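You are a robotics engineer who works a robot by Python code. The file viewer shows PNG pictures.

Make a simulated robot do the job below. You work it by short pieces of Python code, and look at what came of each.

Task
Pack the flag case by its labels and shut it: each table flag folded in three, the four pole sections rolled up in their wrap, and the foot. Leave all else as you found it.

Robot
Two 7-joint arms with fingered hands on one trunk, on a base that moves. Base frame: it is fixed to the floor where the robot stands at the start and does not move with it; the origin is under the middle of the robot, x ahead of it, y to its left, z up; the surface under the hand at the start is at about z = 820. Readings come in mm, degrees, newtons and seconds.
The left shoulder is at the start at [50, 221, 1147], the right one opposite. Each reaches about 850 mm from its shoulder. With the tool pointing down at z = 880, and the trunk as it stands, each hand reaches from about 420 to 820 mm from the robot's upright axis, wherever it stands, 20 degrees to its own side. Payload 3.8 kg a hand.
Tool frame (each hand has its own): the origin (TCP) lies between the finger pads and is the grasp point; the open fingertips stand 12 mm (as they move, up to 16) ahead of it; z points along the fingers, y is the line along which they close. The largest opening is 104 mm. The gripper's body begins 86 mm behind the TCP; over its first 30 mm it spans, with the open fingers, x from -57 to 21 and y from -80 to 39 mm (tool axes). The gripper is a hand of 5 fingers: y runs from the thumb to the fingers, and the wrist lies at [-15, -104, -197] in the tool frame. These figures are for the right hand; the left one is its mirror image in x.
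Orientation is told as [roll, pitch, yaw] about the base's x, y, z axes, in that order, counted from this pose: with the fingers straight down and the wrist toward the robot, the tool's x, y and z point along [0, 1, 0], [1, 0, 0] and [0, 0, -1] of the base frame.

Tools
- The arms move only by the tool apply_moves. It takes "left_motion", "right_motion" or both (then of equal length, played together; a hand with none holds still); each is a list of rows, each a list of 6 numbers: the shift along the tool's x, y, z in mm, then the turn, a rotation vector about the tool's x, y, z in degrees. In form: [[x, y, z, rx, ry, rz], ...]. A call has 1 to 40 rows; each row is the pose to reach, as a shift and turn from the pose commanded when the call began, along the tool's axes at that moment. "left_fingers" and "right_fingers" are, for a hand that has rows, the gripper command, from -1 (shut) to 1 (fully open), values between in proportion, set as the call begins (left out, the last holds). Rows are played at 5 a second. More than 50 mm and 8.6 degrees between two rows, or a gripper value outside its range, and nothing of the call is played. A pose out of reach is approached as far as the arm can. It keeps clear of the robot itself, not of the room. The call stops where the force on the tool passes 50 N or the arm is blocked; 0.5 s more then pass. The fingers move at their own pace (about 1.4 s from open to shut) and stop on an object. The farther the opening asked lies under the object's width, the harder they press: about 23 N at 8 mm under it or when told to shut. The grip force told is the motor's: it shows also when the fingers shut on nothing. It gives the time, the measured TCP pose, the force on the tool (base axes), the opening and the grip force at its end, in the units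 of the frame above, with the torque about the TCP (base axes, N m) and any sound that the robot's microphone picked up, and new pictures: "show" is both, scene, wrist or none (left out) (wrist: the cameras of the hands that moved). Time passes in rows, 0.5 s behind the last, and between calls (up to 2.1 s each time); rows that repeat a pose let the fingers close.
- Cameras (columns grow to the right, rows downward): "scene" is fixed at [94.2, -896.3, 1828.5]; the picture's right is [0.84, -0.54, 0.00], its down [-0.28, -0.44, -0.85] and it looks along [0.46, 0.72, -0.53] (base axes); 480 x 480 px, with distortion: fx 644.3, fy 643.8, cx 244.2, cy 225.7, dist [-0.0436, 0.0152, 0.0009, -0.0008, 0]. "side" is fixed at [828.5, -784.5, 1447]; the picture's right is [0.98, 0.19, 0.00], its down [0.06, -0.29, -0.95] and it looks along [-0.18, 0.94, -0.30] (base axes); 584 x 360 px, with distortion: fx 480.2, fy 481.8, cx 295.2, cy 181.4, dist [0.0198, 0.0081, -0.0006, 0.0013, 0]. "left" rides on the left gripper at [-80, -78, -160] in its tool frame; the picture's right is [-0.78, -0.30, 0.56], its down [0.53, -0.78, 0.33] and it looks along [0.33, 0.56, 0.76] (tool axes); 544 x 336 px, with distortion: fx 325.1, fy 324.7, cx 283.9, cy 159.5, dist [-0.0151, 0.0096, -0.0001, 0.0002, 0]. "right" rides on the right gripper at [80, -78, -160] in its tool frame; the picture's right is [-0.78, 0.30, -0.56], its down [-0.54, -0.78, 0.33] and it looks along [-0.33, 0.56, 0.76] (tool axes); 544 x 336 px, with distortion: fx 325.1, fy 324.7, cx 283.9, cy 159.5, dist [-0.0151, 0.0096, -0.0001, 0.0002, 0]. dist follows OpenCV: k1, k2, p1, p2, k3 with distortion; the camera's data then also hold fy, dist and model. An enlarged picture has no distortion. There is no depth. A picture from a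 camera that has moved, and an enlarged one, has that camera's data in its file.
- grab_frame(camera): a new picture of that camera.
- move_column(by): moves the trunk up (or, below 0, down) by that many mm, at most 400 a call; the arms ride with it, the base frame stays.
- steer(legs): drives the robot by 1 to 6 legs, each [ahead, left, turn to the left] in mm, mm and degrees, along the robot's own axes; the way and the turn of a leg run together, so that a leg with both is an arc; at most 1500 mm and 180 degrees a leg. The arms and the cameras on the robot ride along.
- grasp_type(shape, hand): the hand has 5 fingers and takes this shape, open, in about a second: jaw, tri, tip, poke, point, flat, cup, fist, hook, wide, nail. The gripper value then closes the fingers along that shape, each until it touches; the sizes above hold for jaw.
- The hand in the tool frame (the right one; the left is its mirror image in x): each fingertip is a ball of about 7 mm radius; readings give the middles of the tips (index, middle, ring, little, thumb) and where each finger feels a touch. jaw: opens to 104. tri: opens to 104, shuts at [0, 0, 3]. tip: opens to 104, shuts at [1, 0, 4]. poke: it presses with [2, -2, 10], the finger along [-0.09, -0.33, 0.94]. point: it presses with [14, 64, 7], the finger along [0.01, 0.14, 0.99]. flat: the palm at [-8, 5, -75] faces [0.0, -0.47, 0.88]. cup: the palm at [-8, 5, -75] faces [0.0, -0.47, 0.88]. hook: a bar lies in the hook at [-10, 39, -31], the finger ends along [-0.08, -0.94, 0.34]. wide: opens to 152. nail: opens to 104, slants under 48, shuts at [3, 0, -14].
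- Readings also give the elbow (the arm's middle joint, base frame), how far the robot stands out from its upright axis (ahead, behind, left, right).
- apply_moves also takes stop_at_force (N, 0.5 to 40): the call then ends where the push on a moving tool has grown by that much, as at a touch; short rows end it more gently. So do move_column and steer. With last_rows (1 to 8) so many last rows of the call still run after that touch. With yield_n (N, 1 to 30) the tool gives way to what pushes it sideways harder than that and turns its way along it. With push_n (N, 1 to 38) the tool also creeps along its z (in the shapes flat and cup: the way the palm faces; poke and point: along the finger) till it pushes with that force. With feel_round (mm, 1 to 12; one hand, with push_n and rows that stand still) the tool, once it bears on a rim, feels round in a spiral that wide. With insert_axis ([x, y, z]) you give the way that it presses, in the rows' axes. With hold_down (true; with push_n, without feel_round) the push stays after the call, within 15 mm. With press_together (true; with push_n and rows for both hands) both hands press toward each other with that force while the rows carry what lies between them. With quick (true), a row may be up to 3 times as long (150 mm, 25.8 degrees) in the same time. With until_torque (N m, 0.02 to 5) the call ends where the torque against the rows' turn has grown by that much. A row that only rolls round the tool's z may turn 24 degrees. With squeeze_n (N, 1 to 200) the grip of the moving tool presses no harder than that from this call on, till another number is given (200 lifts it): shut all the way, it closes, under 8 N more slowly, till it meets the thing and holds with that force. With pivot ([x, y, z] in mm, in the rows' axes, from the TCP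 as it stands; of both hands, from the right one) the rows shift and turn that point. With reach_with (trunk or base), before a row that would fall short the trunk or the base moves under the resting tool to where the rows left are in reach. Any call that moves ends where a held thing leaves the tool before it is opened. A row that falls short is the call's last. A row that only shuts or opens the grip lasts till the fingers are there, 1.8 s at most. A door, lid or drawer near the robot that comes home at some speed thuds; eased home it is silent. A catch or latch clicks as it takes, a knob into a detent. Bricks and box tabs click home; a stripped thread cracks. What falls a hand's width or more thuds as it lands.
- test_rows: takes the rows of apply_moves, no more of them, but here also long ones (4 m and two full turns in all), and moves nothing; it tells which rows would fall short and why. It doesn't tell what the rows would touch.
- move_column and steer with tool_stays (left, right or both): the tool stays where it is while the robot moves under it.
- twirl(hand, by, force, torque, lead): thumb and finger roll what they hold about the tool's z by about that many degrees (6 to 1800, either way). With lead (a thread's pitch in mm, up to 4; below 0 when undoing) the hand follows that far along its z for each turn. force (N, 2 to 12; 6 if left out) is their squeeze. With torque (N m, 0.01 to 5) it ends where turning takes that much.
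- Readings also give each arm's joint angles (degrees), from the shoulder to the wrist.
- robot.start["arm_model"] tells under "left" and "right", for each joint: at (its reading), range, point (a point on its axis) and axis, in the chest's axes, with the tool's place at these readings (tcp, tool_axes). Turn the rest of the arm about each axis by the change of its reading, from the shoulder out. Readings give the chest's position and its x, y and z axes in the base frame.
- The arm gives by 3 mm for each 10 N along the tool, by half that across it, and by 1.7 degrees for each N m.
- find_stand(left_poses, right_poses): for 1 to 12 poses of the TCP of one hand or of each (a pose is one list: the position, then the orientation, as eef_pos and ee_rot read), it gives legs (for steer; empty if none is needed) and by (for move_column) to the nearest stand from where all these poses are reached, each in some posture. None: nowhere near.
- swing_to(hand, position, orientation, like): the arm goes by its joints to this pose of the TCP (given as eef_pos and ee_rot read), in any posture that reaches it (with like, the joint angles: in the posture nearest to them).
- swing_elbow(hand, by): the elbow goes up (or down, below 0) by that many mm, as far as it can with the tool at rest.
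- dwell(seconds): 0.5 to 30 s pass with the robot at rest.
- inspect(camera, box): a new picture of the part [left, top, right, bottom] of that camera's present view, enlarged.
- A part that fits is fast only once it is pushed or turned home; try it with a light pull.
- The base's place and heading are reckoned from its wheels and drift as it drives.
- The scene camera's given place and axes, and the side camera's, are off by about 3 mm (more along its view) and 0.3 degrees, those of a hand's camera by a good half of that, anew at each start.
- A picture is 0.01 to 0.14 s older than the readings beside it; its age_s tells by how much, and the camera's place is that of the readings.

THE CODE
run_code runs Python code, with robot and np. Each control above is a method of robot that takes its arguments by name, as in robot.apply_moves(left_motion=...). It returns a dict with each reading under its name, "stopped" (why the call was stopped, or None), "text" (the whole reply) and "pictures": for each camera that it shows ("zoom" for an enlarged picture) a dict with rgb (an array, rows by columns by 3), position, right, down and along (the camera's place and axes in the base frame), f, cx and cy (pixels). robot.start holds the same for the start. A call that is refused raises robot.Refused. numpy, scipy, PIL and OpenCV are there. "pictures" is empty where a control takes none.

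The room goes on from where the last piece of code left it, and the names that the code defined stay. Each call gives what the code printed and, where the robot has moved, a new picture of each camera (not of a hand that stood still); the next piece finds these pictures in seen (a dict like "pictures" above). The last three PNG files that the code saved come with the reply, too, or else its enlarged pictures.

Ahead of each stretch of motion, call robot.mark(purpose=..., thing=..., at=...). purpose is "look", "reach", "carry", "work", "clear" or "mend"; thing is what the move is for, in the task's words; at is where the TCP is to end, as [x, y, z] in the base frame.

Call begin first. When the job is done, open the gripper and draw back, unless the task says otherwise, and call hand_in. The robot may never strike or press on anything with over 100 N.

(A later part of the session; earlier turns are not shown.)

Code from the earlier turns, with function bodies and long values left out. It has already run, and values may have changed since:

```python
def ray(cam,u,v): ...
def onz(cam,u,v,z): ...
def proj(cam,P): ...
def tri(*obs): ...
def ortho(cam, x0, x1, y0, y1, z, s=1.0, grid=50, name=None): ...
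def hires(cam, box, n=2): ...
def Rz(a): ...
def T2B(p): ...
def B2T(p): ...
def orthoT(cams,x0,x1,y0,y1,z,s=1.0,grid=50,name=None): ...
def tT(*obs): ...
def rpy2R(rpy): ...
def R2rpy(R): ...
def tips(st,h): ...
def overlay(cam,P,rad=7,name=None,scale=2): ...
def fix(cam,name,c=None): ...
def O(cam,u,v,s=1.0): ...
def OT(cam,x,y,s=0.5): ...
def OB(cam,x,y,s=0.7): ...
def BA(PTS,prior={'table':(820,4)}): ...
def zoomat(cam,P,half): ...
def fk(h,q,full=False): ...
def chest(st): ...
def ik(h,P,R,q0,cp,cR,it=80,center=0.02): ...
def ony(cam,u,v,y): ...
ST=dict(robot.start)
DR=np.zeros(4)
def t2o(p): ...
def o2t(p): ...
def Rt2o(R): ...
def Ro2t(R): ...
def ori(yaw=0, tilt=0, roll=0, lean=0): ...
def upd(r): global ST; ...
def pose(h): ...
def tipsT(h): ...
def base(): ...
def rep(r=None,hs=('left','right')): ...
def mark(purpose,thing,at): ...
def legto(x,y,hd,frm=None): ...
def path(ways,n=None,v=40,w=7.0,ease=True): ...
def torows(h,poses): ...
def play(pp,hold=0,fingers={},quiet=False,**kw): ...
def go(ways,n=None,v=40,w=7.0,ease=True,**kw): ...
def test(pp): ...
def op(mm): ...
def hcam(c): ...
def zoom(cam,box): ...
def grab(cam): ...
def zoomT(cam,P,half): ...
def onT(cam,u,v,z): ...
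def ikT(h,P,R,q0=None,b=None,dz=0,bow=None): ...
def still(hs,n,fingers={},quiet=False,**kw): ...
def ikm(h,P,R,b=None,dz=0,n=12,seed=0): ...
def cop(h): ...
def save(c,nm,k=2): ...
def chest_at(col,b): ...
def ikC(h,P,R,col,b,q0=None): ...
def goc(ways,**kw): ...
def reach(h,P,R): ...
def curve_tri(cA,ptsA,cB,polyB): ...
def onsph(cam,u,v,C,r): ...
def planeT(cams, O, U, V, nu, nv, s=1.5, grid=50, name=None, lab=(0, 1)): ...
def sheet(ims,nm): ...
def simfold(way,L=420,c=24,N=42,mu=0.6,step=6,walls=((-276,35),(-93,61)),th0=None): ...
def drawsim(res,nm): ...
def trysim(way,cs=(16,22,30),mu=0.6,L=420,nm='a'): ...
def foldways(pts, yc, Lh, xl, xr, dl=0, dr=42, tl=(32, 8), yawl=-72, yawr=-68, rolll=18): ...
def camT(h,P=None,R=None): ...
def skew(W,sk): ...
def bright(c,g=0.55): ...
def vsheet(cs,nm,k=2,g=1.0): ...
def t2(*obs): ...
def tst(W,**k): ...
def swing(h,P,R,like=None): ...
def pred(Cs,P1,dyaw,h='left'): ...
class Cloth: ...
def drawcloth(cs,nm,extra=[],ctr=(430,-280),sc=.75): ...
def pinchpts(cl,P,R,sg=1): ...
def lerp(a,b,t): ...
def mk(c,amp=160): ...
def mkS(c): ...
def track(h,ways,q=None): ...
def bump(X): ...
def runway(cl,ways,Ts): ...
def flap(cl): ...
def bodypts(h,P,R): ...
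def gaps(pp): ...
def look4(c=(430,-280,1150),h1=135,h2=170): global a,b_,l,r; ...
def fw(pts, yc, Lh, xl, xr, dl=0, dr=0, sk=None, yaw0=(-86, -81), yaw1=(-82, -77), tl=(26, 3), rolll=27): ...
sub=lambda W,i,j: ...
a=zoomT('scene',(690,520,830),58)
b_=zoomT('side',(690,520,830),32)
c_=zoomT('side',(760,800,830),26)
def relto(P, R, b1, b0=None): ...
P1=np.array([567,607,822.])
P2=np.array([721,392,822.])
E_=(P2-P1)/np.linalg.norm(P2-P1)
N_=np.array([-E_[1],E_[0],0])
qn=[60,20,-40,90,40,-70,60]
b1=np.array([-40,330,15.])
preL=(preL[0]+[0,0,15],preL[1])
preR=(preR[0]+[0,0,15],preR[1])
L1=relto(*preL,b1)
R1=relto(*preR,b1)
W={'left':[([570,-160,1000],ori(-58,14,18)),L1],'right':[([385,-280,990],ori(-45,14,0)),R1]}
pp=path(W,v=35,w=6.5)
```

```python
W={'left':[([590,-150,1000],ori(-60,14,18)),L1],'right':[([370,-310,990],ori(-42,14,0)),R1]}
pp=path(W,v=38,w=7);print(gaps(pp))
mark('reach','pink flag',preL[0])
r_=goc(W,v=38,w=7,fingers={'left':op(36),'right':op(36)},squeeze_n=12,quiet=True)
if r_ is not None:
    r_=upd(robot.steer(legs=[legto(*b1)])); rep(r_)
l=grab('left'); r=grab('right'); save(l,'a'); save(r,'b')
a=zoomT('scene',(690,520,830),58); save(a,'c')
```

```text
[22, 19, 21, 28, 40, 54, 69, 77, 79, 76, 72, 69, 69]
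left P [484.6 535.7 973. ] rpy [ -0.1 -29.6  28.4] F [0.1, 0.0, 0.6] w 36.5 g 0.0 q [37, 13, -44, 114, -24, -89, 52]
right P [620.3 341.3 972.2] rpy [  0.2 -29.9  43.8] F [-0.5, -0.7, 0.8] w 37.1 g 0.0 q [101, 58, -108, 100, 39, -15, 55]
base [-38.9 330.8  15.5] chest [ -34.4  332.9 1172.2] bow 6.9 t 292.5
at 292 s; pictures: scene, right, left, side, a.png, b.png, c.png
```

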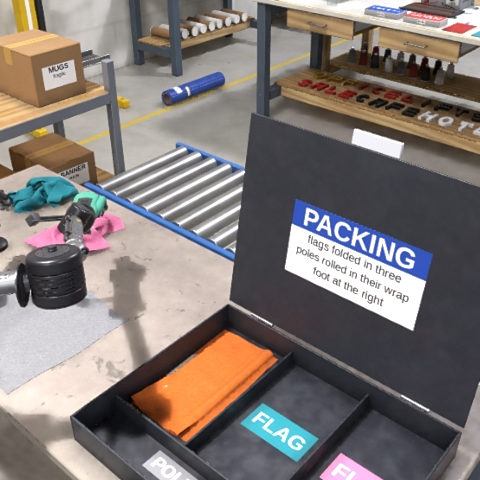

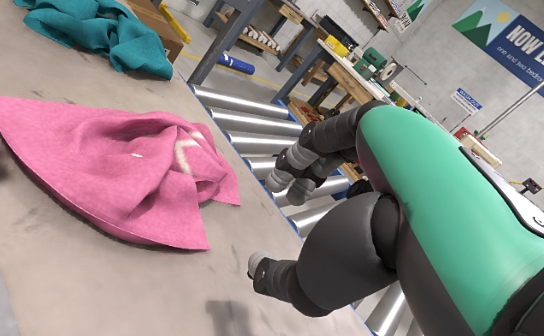

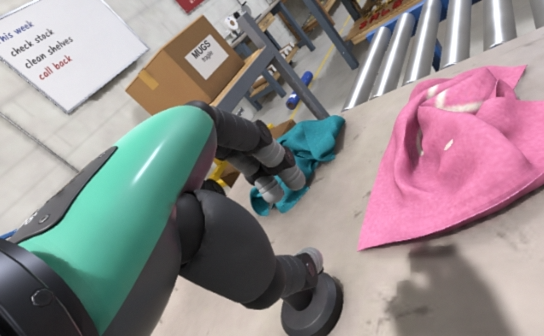

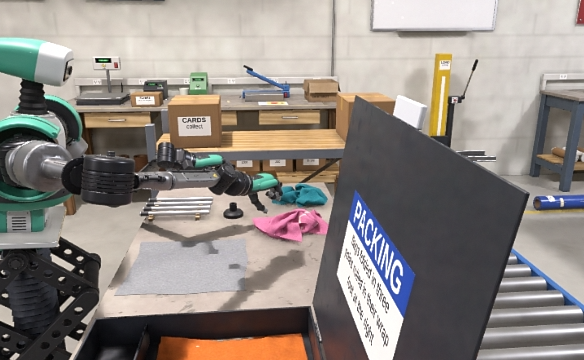

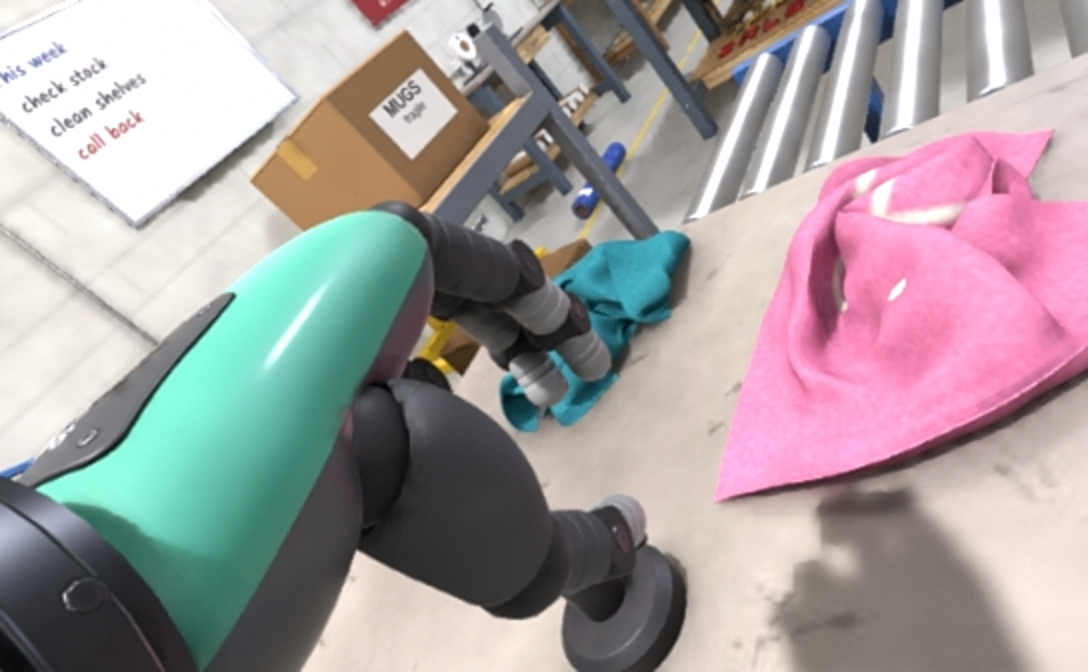

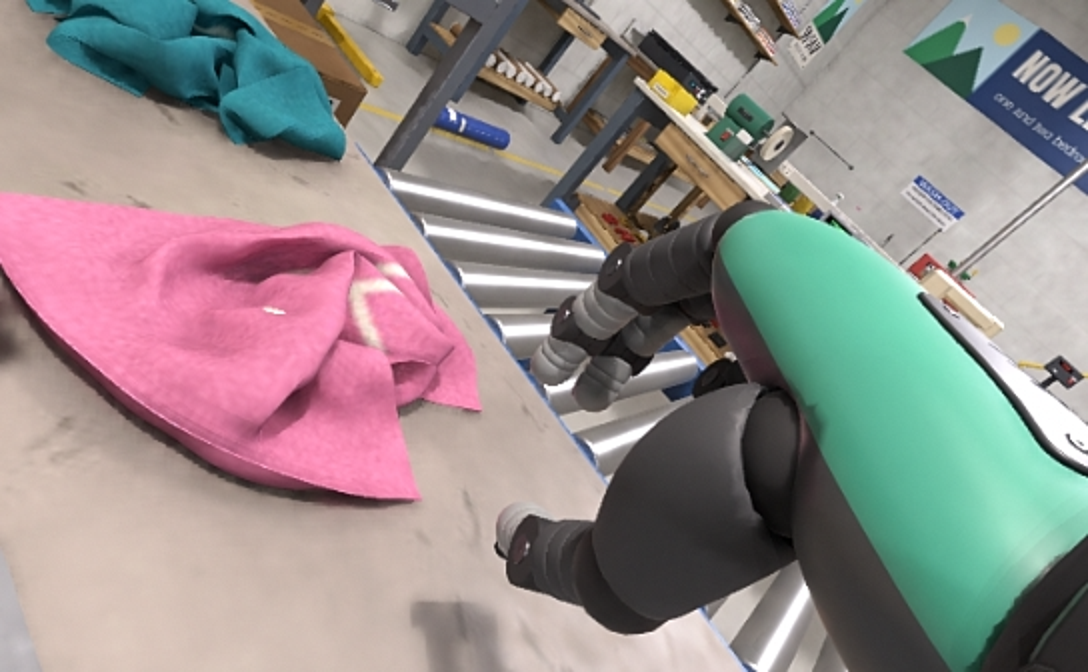

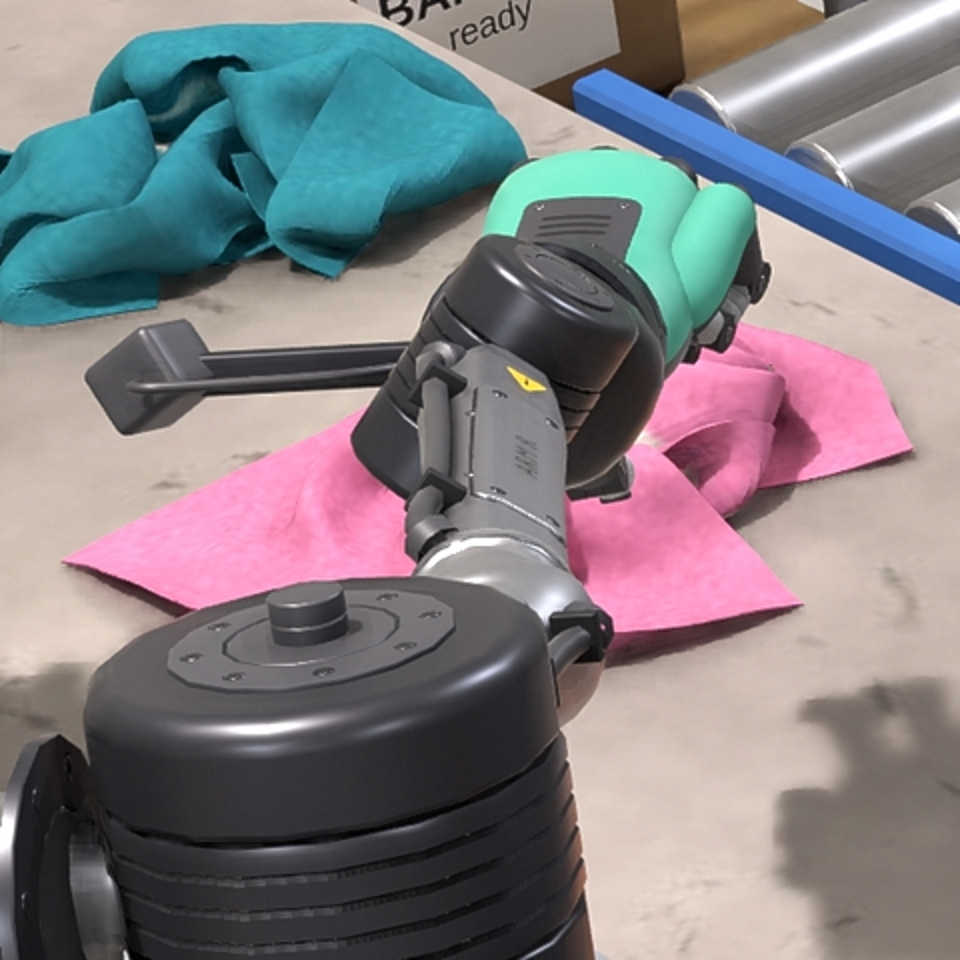

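```python
l2=zoom('left',[344,145,544,270]); save(l2,'a')
r2=zoom('right',[0,110,230,262]); save(r2,'b')
b_=zoomT('side',(650,500,830),26); save(b_,'c')
print('P1 hand',onT(l,717/2,500/2,821).round(1),'scene',onT(a,62/2,563/2,821).round(1))
print('P2 hand',onT(r,419/2,499/2,821).round(1),'scene',onT(a,802/2,604/2,821).round(1))
```

```text
P1 hand [565.2 608.8 821. ] scene [569.  601.1 821. ]
P2 hand [716.3 395.1 821. ] scene [721.6 387.5 821. ]
at 292 s; pictures: a.png, b.png, c.png
```

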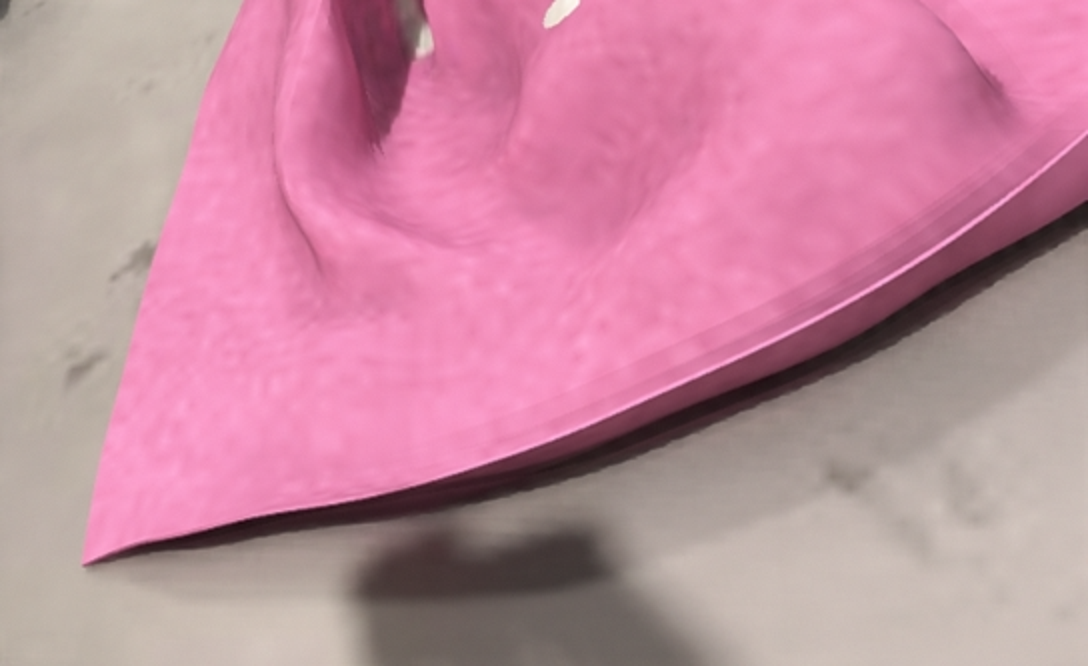

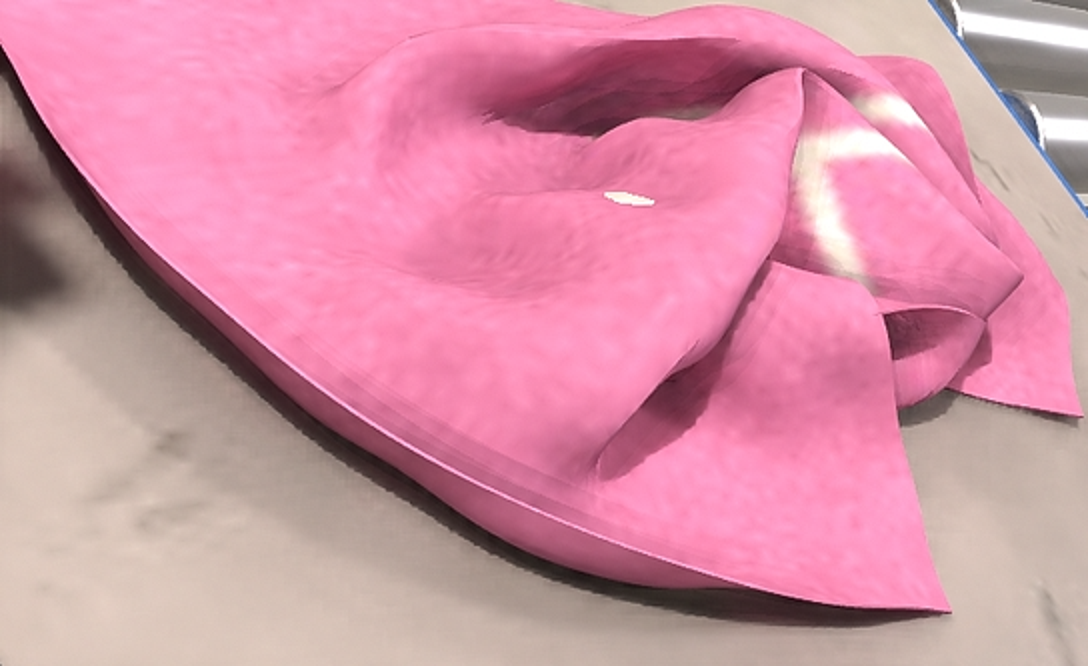

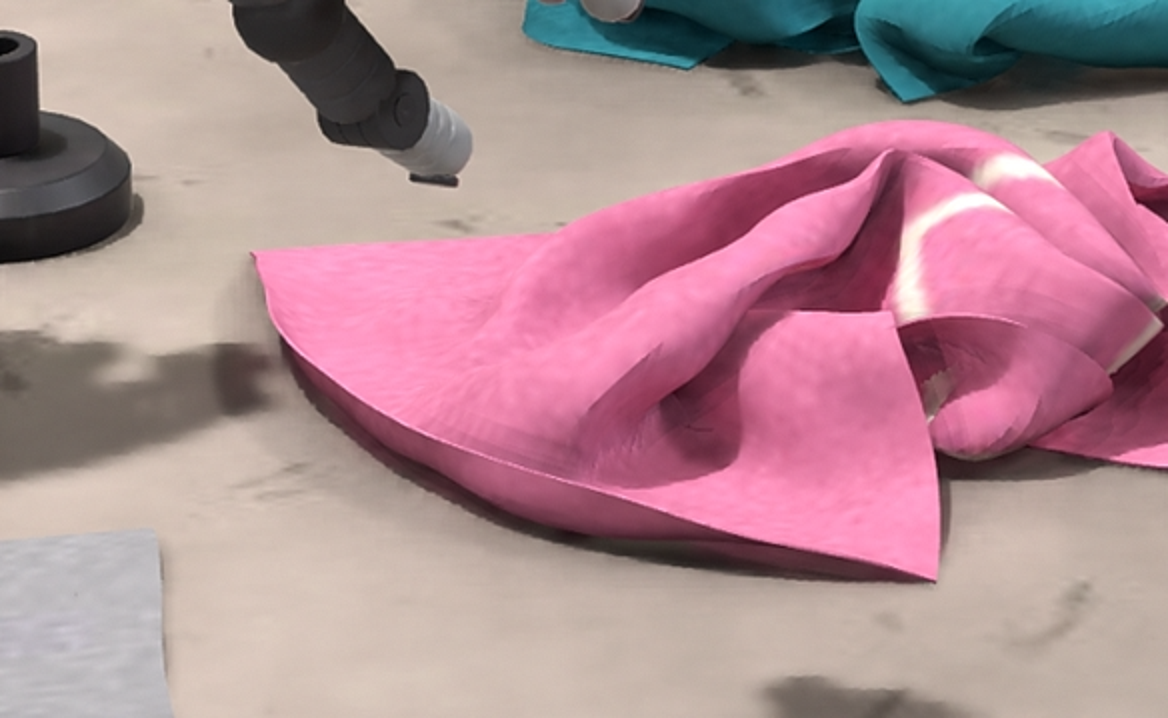

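```python
from scipy.optimize import least_squares
def fitDR(obs,wrot=3.):
    # obs: (hand cam already corrected by the present DR, u, v (2x px), true T point); refines DR
    global DR
    cur=[(t2o(onT(c,u/2,v/2,p[2])),np.array(p,float)) for c,u,v,p in obs];D0=DR.copy();bo=t2o([*base()[:2],0])
    def f(x):
        out=[]
        for o,p in cur: out+=list((B2T((o-[x[0],x[1],0])@Rz(x[2]))-p)[:2])
        return np.r_[out,wrot*np.degrees(x[2]-D0[3])]
    s=least_squares(f,[D0[0],D0[1],D0[3]],x_scale=[1,1,.002]);DR=np.array([s.x[0],s.x[1],0,s.x[2]]);print('DR',DR[:2].round(1),round(np.degrees(DR[3]),2),'res',s.fun.round(1),'base',base().round(1))
Q1,e1=t2((a,62,563),(b_,250,252));Q2,e2=t2((a,802,604),(b_,937,581));print(Q1,e1,Q2,e2)
Q3=onT(a,915/2,452/2,821.5);print(Q3, t2((l,1053,129),(r,481,410)))
print('hand only', t2((l,897,289),(r,274,311)))
fitDR([(l2,83,567,[*onT(a,62/2,563/2,821)[:2],821]),(r2,951,611,[*onT(a,802/2,604/2,821)[:2],821]),(r,481,410,Q3),(l,1053,129,Q3)])
```

```text
[569.7 602.3 820.3] [0.2, 0.2] [723.  389.5 819.4] [0.1, 0.1]
[810.  433.6 821.5] (array([812.9, 444.8, 818.4]), [0.5, 0.5])
hand only (array([672.8, 513.3, 843.5]), [0.6, 0.6])
DR [-1.   3.3] 0.42 res [-1.8  0.9 -1.2 -2.1  1.  -0.3  2.   1.5  1.2] base [-36.5 327.7  15.1]
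at 292 s; pictures: none, as the robot has not moved
```

```python
l2=zoom('left',[344,145,544,270]); r2=zoom('right',[0,110,230,262])
side_edge=[(250,252),(262,280),(272,320),(295,352),(340,390),(400,422),(480,455),(560,478),(640,503),(720,531),(800,550),(870,567),(937,581)]
EL=curve_tri(l2,[(130,546),(200,531),(270,514),(340,501),(420,484),(500,460),(580,430),(660,396),(760,351),(860,294),(960,232),(1060,157)],b_,side_edge)
ER=curve_tri(r2,[(100,195),(170,265),(240,325),(320,390),(400,441),(480,485),(560,521),(640,552),(720,579),(800,600),(870,608),(920,610)],b_,side_edge)
Q1=np.array([569.5,602,821]);Q2=np.array([722,389,821]);E_=(Q2-Q1)/np.linalg.norm(Q2-Q1);N_=np.array([-E_[1],E_[0],0]);print(np.linalg.norm(Q2-Q1))
for p,e in EL+ER: print(p,e,'s',round((p-Q1)@E_),'n',round((p-Q1)@N_),'h',p[2]-819.5)
low=[(250,252),(280,345),(320,395),(380,447),(440,478),(520,515),(600,537),(700,540)]
for p,e in curve_tri(r2,[(170,285),(250,362),(320,422),(400,470),(480,525),(560,563),(640,585)],b_,low): print('belly',p,e,round((p-Q1)@E_),round((p-Q1)@N_))
print('long edges',[onT(l,u/2,v/2,822).round() for u,v in ((730,440),(755,350),(785,265))],t2((r2,880,315),(b_,893,315)))
```

```text
261.96421511343874
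[571. 591. 822.] 0.0 s 10 n -5 h 2.5
[573. 575. 823.] 0.0 s 24 n -13 h 3.5
[573. 559. 826.] 0.0 s 37 n -22 h 6.5
[574. 544. 827.] 0.0 s 50 n -30 h 7.5
[578. 530. 826.] 0.0 s 63 n -35 h 6.5
[580. 516. 828.] 0.1 s 76 n -42 h 8.5
[580. 500. 835.] 0.2 s 89 n -51 h 15.5
[580. 485. 841.] 0.0 s 101 n -60 h 21.5
[578. 467. 852.] 0.0 s 115 n -72 h 32.5
[575. 451. 865.] 0.0 s 126 n -83 h 45.5
[574. 437. 875.] 0.0 s 137 n -92 h 55.5
[572. 423. 888.] 0.0 s 147 n -102 h 68.5
[579. 521. 827.] 0.9 s 71 n -39 h 7.5
[579. 491. 840.] 0.6 s 96 n -57 h 20.5
[577. 463. 854.] 0.0 s 117 n -75 h 34.5
[574. 434. 873.] 0.0 s 139 n -94 h 53.5
[573. 412. 889.] 0.0 s 157 n -108 h 69.5
[613. 432. 840.] 0.0 s 164 n -64 h 20.5
[625. 422. 839.] 0.0 s 179 n -60 h 19.5
[637. 411. 839.] 0.0 s 195 n -56 h 19.5
[653. 402. 837.] 0.0 s 211 n -49 h 17.5
[672. 395. 832.] 0.0 s 228 n -37 h 12.5
[691. 390. 828.] 0.0 s 243 n -25 h 8.5
[709. 387. 824.] 0.0 s 256 n -12 h 4.5
belly [585. 498. 825.] 0.5 94 -48
belly [584. 466. 840.] 0.0 119 -67
belly [595. 456. 833.] 0.0 134 -64
belly [574. 410. 884.] 0.0 159 -108
belly [572. 390. 899.] 0.0 174 -121
belly [630. 420. 826.] 0.0 183 -57
belly [645. 411. 825.] 0.0 199 -50
long edges [array([604., 611., 822.]), array([676., 612., 822.]), array([757., 607., 822.])] (array([718.4, 454.3, 856.1]), [1.8, 1.8])
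at 292 s; pictures: 523_zoom.png, 524_zoom.png
```

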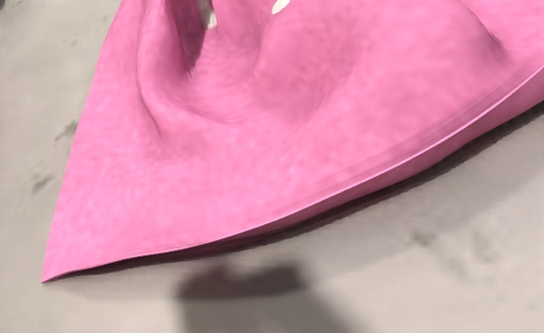

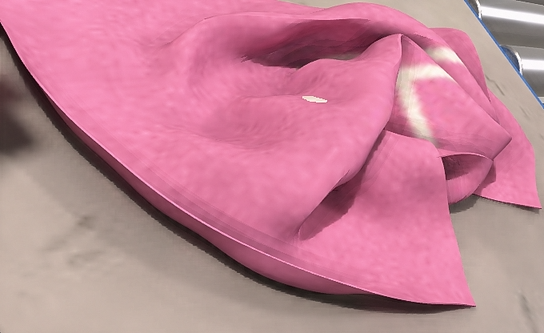

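```python
def thumbTCP(Pt,R,opn):
    # TCP that puts the thumb tip's middle at Pt, for a given opening
    return np.array(Pt,float)-R@np.array([0,-(opn/2+7.3),2.2])
print(ST['left_fingertips'],ST['right_fingertips'])
dv=lambda deg:np.array([np.cos(np.radians(deg)),np.sin(np.radians(deg)),0])
RL=ori(22,38,0);RR=ori(68,38,0)
enL=np.array([590,480,819.5]);enR=np.array([661,399,819.5])
pl=thumbTCP(enL-38*dv(22)+[0,0,14],RL,46);pr=thumbTCP(enR-38*dv(68)+[0,0,14],RR,46)
W={'left':[(pl+[-25,5,45],RL),(pl,RL)],'right':[(pr+[-10,-18,45],RR),(pr,RR)]}
pp=path(W,v=28,w=6);print(gaps(pp),tst(W,v=28,w=6));print(track('left',W['left']),track('right',W['right']))
print(ikT('right',thumbTCP([702,412,830],RR,46),RR))
```

```text
[[-8.8, 25.6, 3.9], [9.2, 24.4, 5.2], [25.4, -6.8, -55.6], [35.5, -7.2, -61.8], [0.4, -26.4, 3.0]] [[8.0, 25.4, 3.9], [-9.0, 24.7, 3.2], [-24.5, -7.0, -55.4], [-36.1, -8.4, -62.1], [-1.1, -25.2, 3.7]]
[70, 68, 67, 68, 71, 77, 64, 53, 50] every row is in reach
([41, 7, -57, 82, -39, -64, 75], 0, array([117., 608., 933.])) ([69, 36, -79, 55, -15, 33, 80], 0, array([ 319.,   42., 1053.]))
(array([  76.6,    4.6, -106.7,    2. ,   14.3,   53.2,   74.8]), np.float64(16.2), np.float64(0.3), array([ 324.7,  200.7, 1058. ]))
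at 292 s; pictures: scene, side
```

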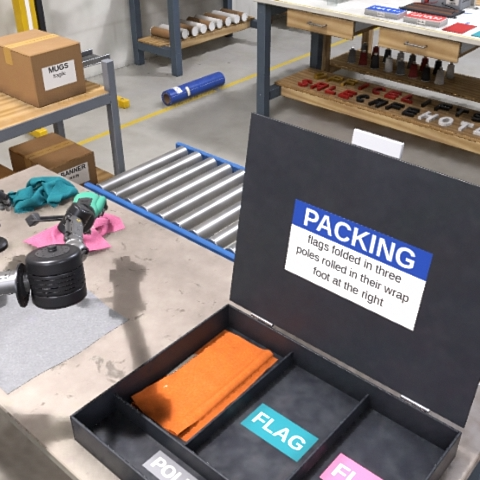

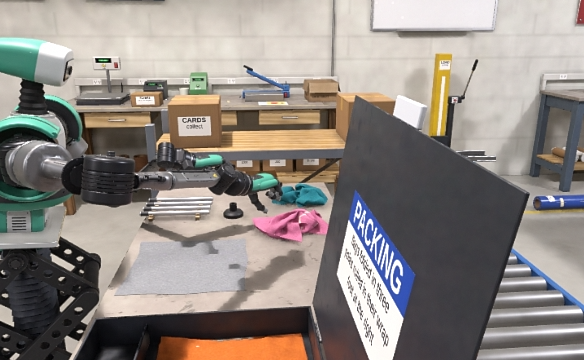

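```python
RR=ori(63,38,0)
for col in (18,-15,-35):
    print(col,ikC('right',thumbTCP([703,412,832],RR,46),RR,col,base(),[69,36,-79,55,-15,33,80]),ikC('left',thumbTCP([592,580,830],RL,46),RL,col,base(),[41,7,-57,82,-39,-64,75]))
```

```text
18 ([73, 8, -65, 11, -28, 44, 78], 0.2, 0.0, array([ 333.,  182., 1062.]), array([634., 244., 944.])) ([44, 16, -51, 77, -31, -51, 74], 0.0, 0.0, array([117., 659., 951.]), array([418., 526., 942.]))
-15 ([77, 26, -78, 43, -21, 30, 88], 0.0, 0.0, array([ 351.,   99., 1029.]), array([634., 244., 944.])) ([46, 18, -49, 86, -27, -56, 68], 0.0, 0.0, array([124., 670., 913.]), array([418., 526., 942.]))
-35 ([81, 30, -81, 52, -22, 26, 93], 0.0, 0.0, array([ 360.,   78., 1019.]), array([634., 244., 944.])) ([47, 18, -47, 90, -25, -59, 65], 0.0, 0.0, array([129., 675., 891.]), array([418., 526., 942.]))
at 292 s; pictures: none, as the robot has not moved
```

```python
pl=thumbTCP(enL-38*dv(22)+[0,0,14],RL,46);pr=thumbTCP(enR-38*dv(63)+[0,0,14],RR,46)
mark('reach','pink flag',pl)
r_=upd(robot.move_column(by=-33))
W={'left':[(pl+[-25,5,35],RL),(pl,RL)],'right':[(pr+[-10,-18,35],RR),(pr,RR)]}
r_=goc(W,v=28,w=6,hold=1,fingers={'left':op(46),'right':op(46)})
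print(tipsT('left')[[0,1,4]],tipsT('right')[[0,1,4]])
l=grab('left'); r=grab('right'); save(l,'a'); save(r,'b')
b_=zoomT('side',(640,470,830),26); save(b_,'c')
```

```text
| left joints allow a turn about the tool's z of: [240.0, -50.0]
  | right joints allow a turn about the tool's z of: [10.0, -60.0]
left P [577.7 475.7 853.6] rpy [ -0.  -38.   21.9] F [-0.4, 0.6, 0.3] w 45.3 g 0.0 q [39, 4, -50, 89, -40, -66, 66]
right P [654.5 385.7 851.6] rpy [  0.4 -37.8  62.7] F [-0.1, 0.0, 0.0] w 46.2 g 0.1 q [56, 38, -52, 70, 122, -28, -68]
base [-36.5 327.6  15. ] chest [ -21.   334.4 1137.3] bow 9.1 t 296.2
[[605.6 477.2 868.4]
 [599.  493.6 868.9]
 [557.3 467.1 831.9]] [[658.8 412.4 867.1]
 [673.8 405.2 866.8]
 [644.2 365.2 830.8]]
at 296 s; pictures: scene, right, left, side, a.png, b.png, c.png
```

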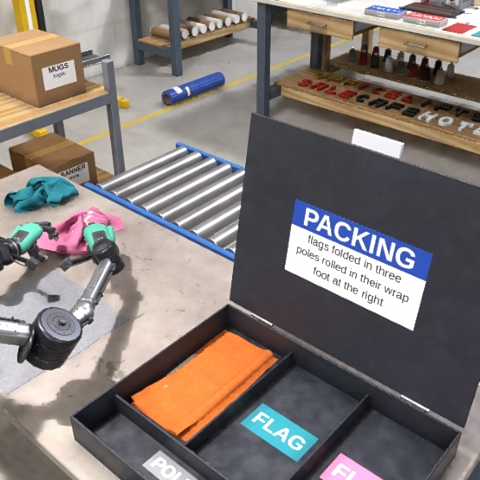

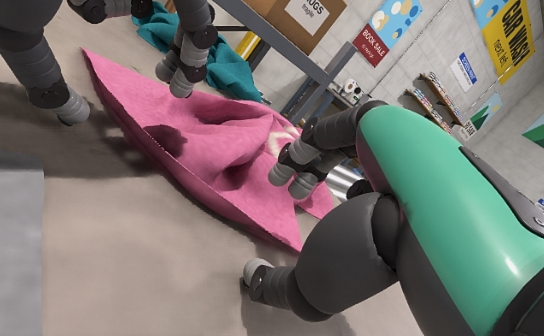

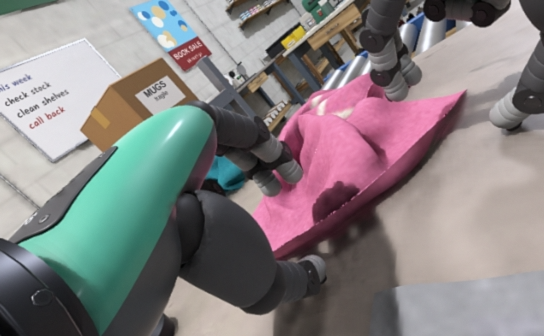

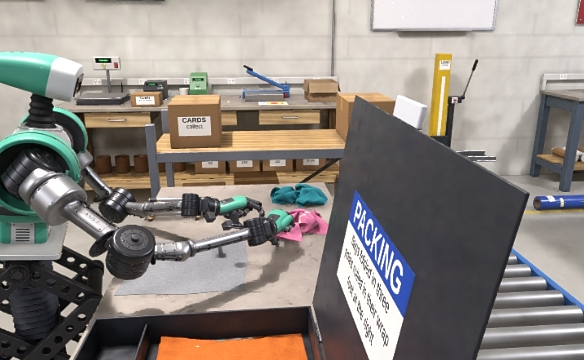

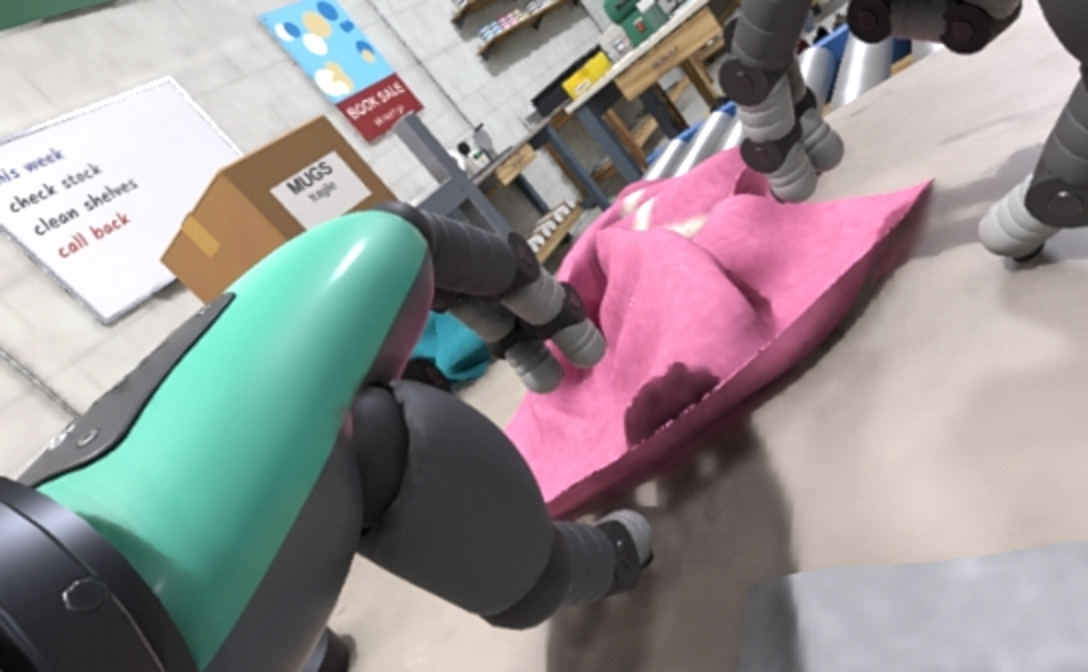

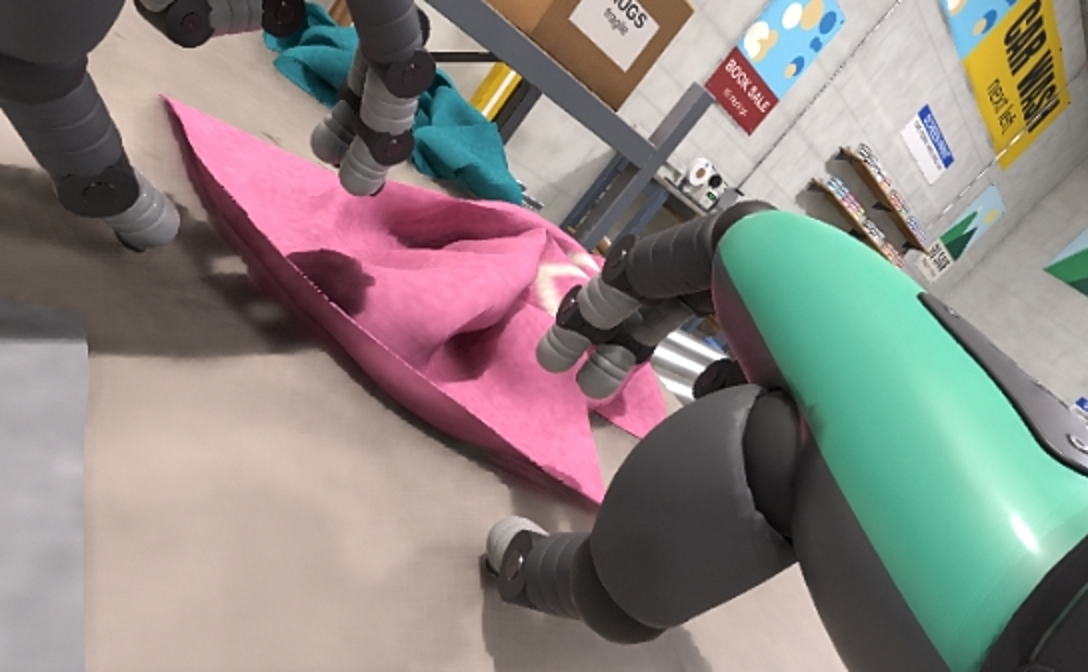

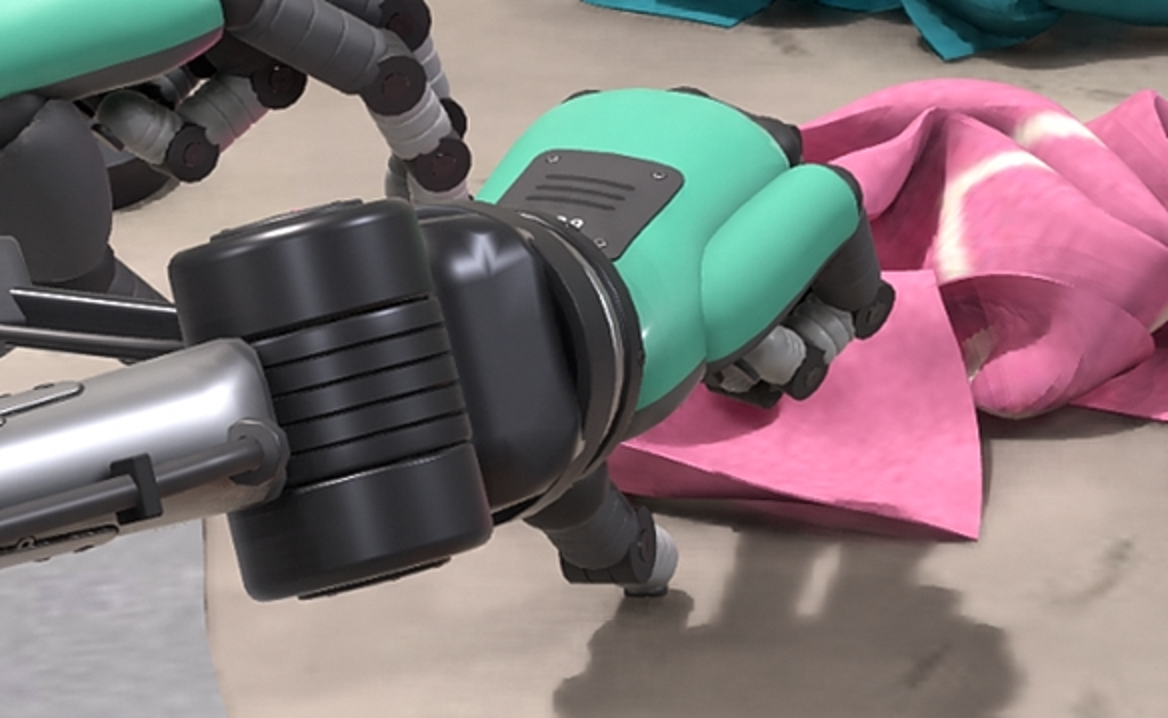

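```python
l2e=[(83,567),(130,546),(200,531),(270,514),(340,501),(420,484),(500,460),(580,430),(660,396),(760,351),(860,294),(960,232),(1060,157),(1088,135)]
r2e=[(0,42),(50,125),(100,195),(170,265),(240,325),(320,390),(400,441),(480,485),(560,521),(640,552),(720,579),(800,600),(870,608),(951,611)]
Ed=[]
for p,e in curve_tri(r,[(172,115),(185,140),(215,180),(260,232),(320,292)],l2,l2e)+curve_tri(l,[(548,503),(600,470),(650,436),(715,390),(780,335),(815,303),(850,270),(875,245),(900,218),(920,195)],r2,r2e): print(p,e);Ed.append(p)
print('P1',t2((r,162,96),(l2,83,567)),'P2',t2((l,933,180),(r2,951,611)))
lz=zoom('left',[270,160,400,280]);save(bright(lz,.7),'a');rz=zoom('right',[190,170,320,290]);save(bright(rz,.7),'b')
```

```text
[576. 602. 813.] 0.0
[581. 588. 810.] 0.0
[580. 518. 828.] 0.0
[590. 485. 831.] 0.0
[605. 457. 832.] 0.0
[577. 510. 833.] 0.0
[584. 487. 835.] 0.0
[592. 468. 836.] 0.1
[605. 447. 836.] 0.1
[622. 428. 837.] 0.0
[633. 418. 837.] 0.1
[647. 408. 836.] 0.0
[657. 401. 835.] 0.0
[670. 394. 835.] 0.0
[687. 389. 831.] 0.0
P1 (array([569.4, 604.6, 818. ]), [0.1, 0.1]) P2 (array([724.1, 388.6, 818. ]), [1.9, 1.9])
at 296 s; pictures: a.png, b.png
```

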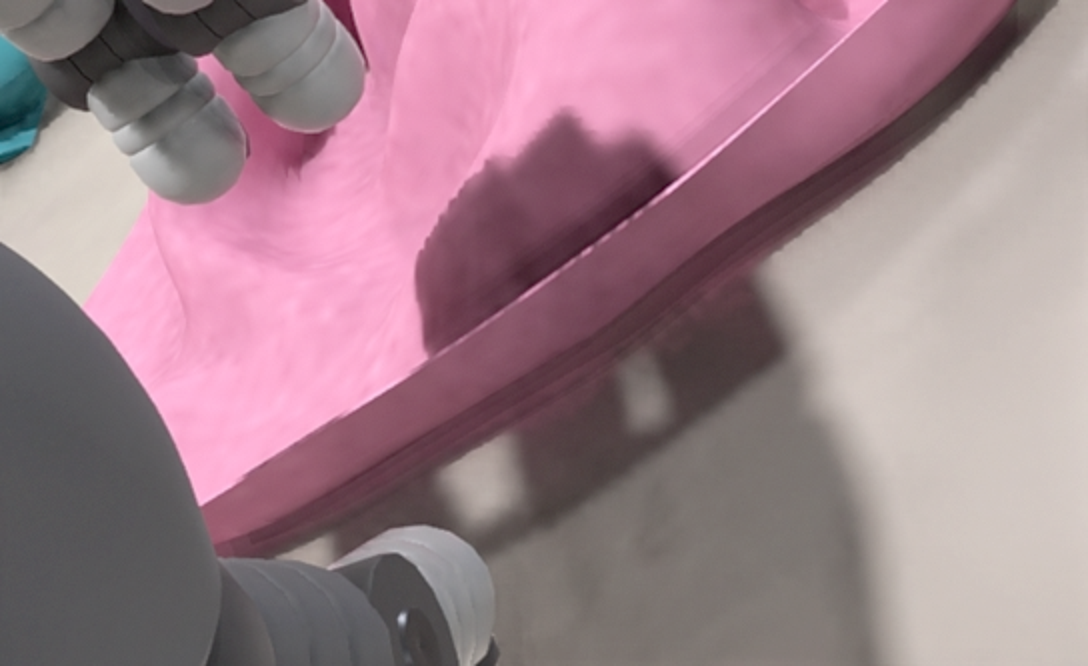

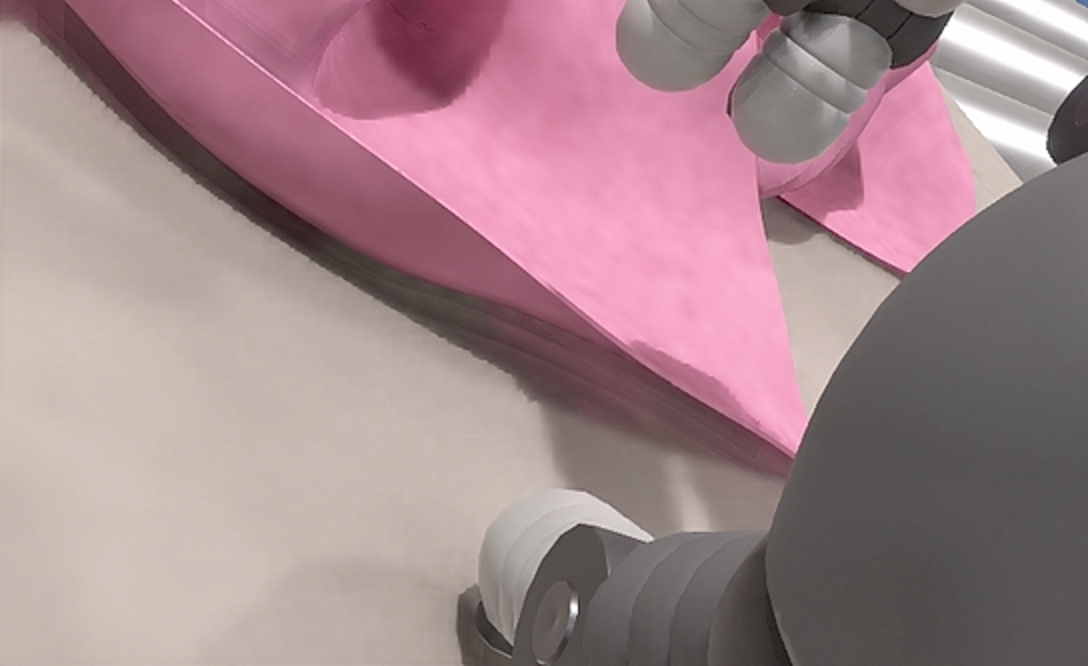

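```python
th=[(664,376,828.6),(676,394,828.6),(687,409,829.5),(700,411,835)]
RL=ori(14,4,0)
belly=np.array([596,510,819.5])
wl=[([583,484,866],ori(20,28,0)),([589,496,872],ori(17,16,0)),([594,506,866],ori(14,7,0)),(belly+[-2,0,34],RL)]
W={'right':[(thumbTCP(p,RR,46),RR) for p in th],'left':wl}
pp=path(W,v=11,w=4);print(gaps(pp))
mark('reach','pink flag',W['right'][-1][0])
r_=goc(W,v=11,w=4,hold=1,fingers={'left':op(34)})
print(tipsT('left')[[0,1,4]],tipsT('right')[[0,1,4]])
l=grab('left'); r=grab('right'); save(l,'a')
rz=zoom('right',[190,140,360,290]);save(bright(rz,.7),'b')
b_=zoomT('side',(680,420,830),20); save(b_,'c')
```

```text
[35, 40, 47, 53, 59, 64, 69, 72, 74, 77, 74, 72]
  | left joints allow a turn about the tool's z of: [90.0, -70.0]
  | right joints allow a turn about the tool's z of: [20.0, -10.0]
right P [710.8 432.1 857.2] rpy [ -0.3 -38.1  63.3] F [0.7, -0.1, -0.3] w 46.3 g 0.0 q [66, 21, -49, 43, 122, -36, -78]
left P [593.4 509.5 853.9] rpy [ 0.1 -4.  14.1] F [0.7, -0.7, -0.5] w 34.4 g 0.1 q [57, 4, -41, 75, 8, -78, 38]
base [-36.5 327.6  15. ] chest [ -21.   334.4 1137.5] bow 9.1 t 299.8
[[619.2 506.5 852.4]
 [614.9 524.6 851.9]
 [568.6 503.3 849.2]] [[714.9 458.8 872.7]
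 [729.8 451.6 872.6]
 [700.2 411.1 835. ]]
at 300 s; pictures: scene, right, left, side, a.png, b.png, c.png
```

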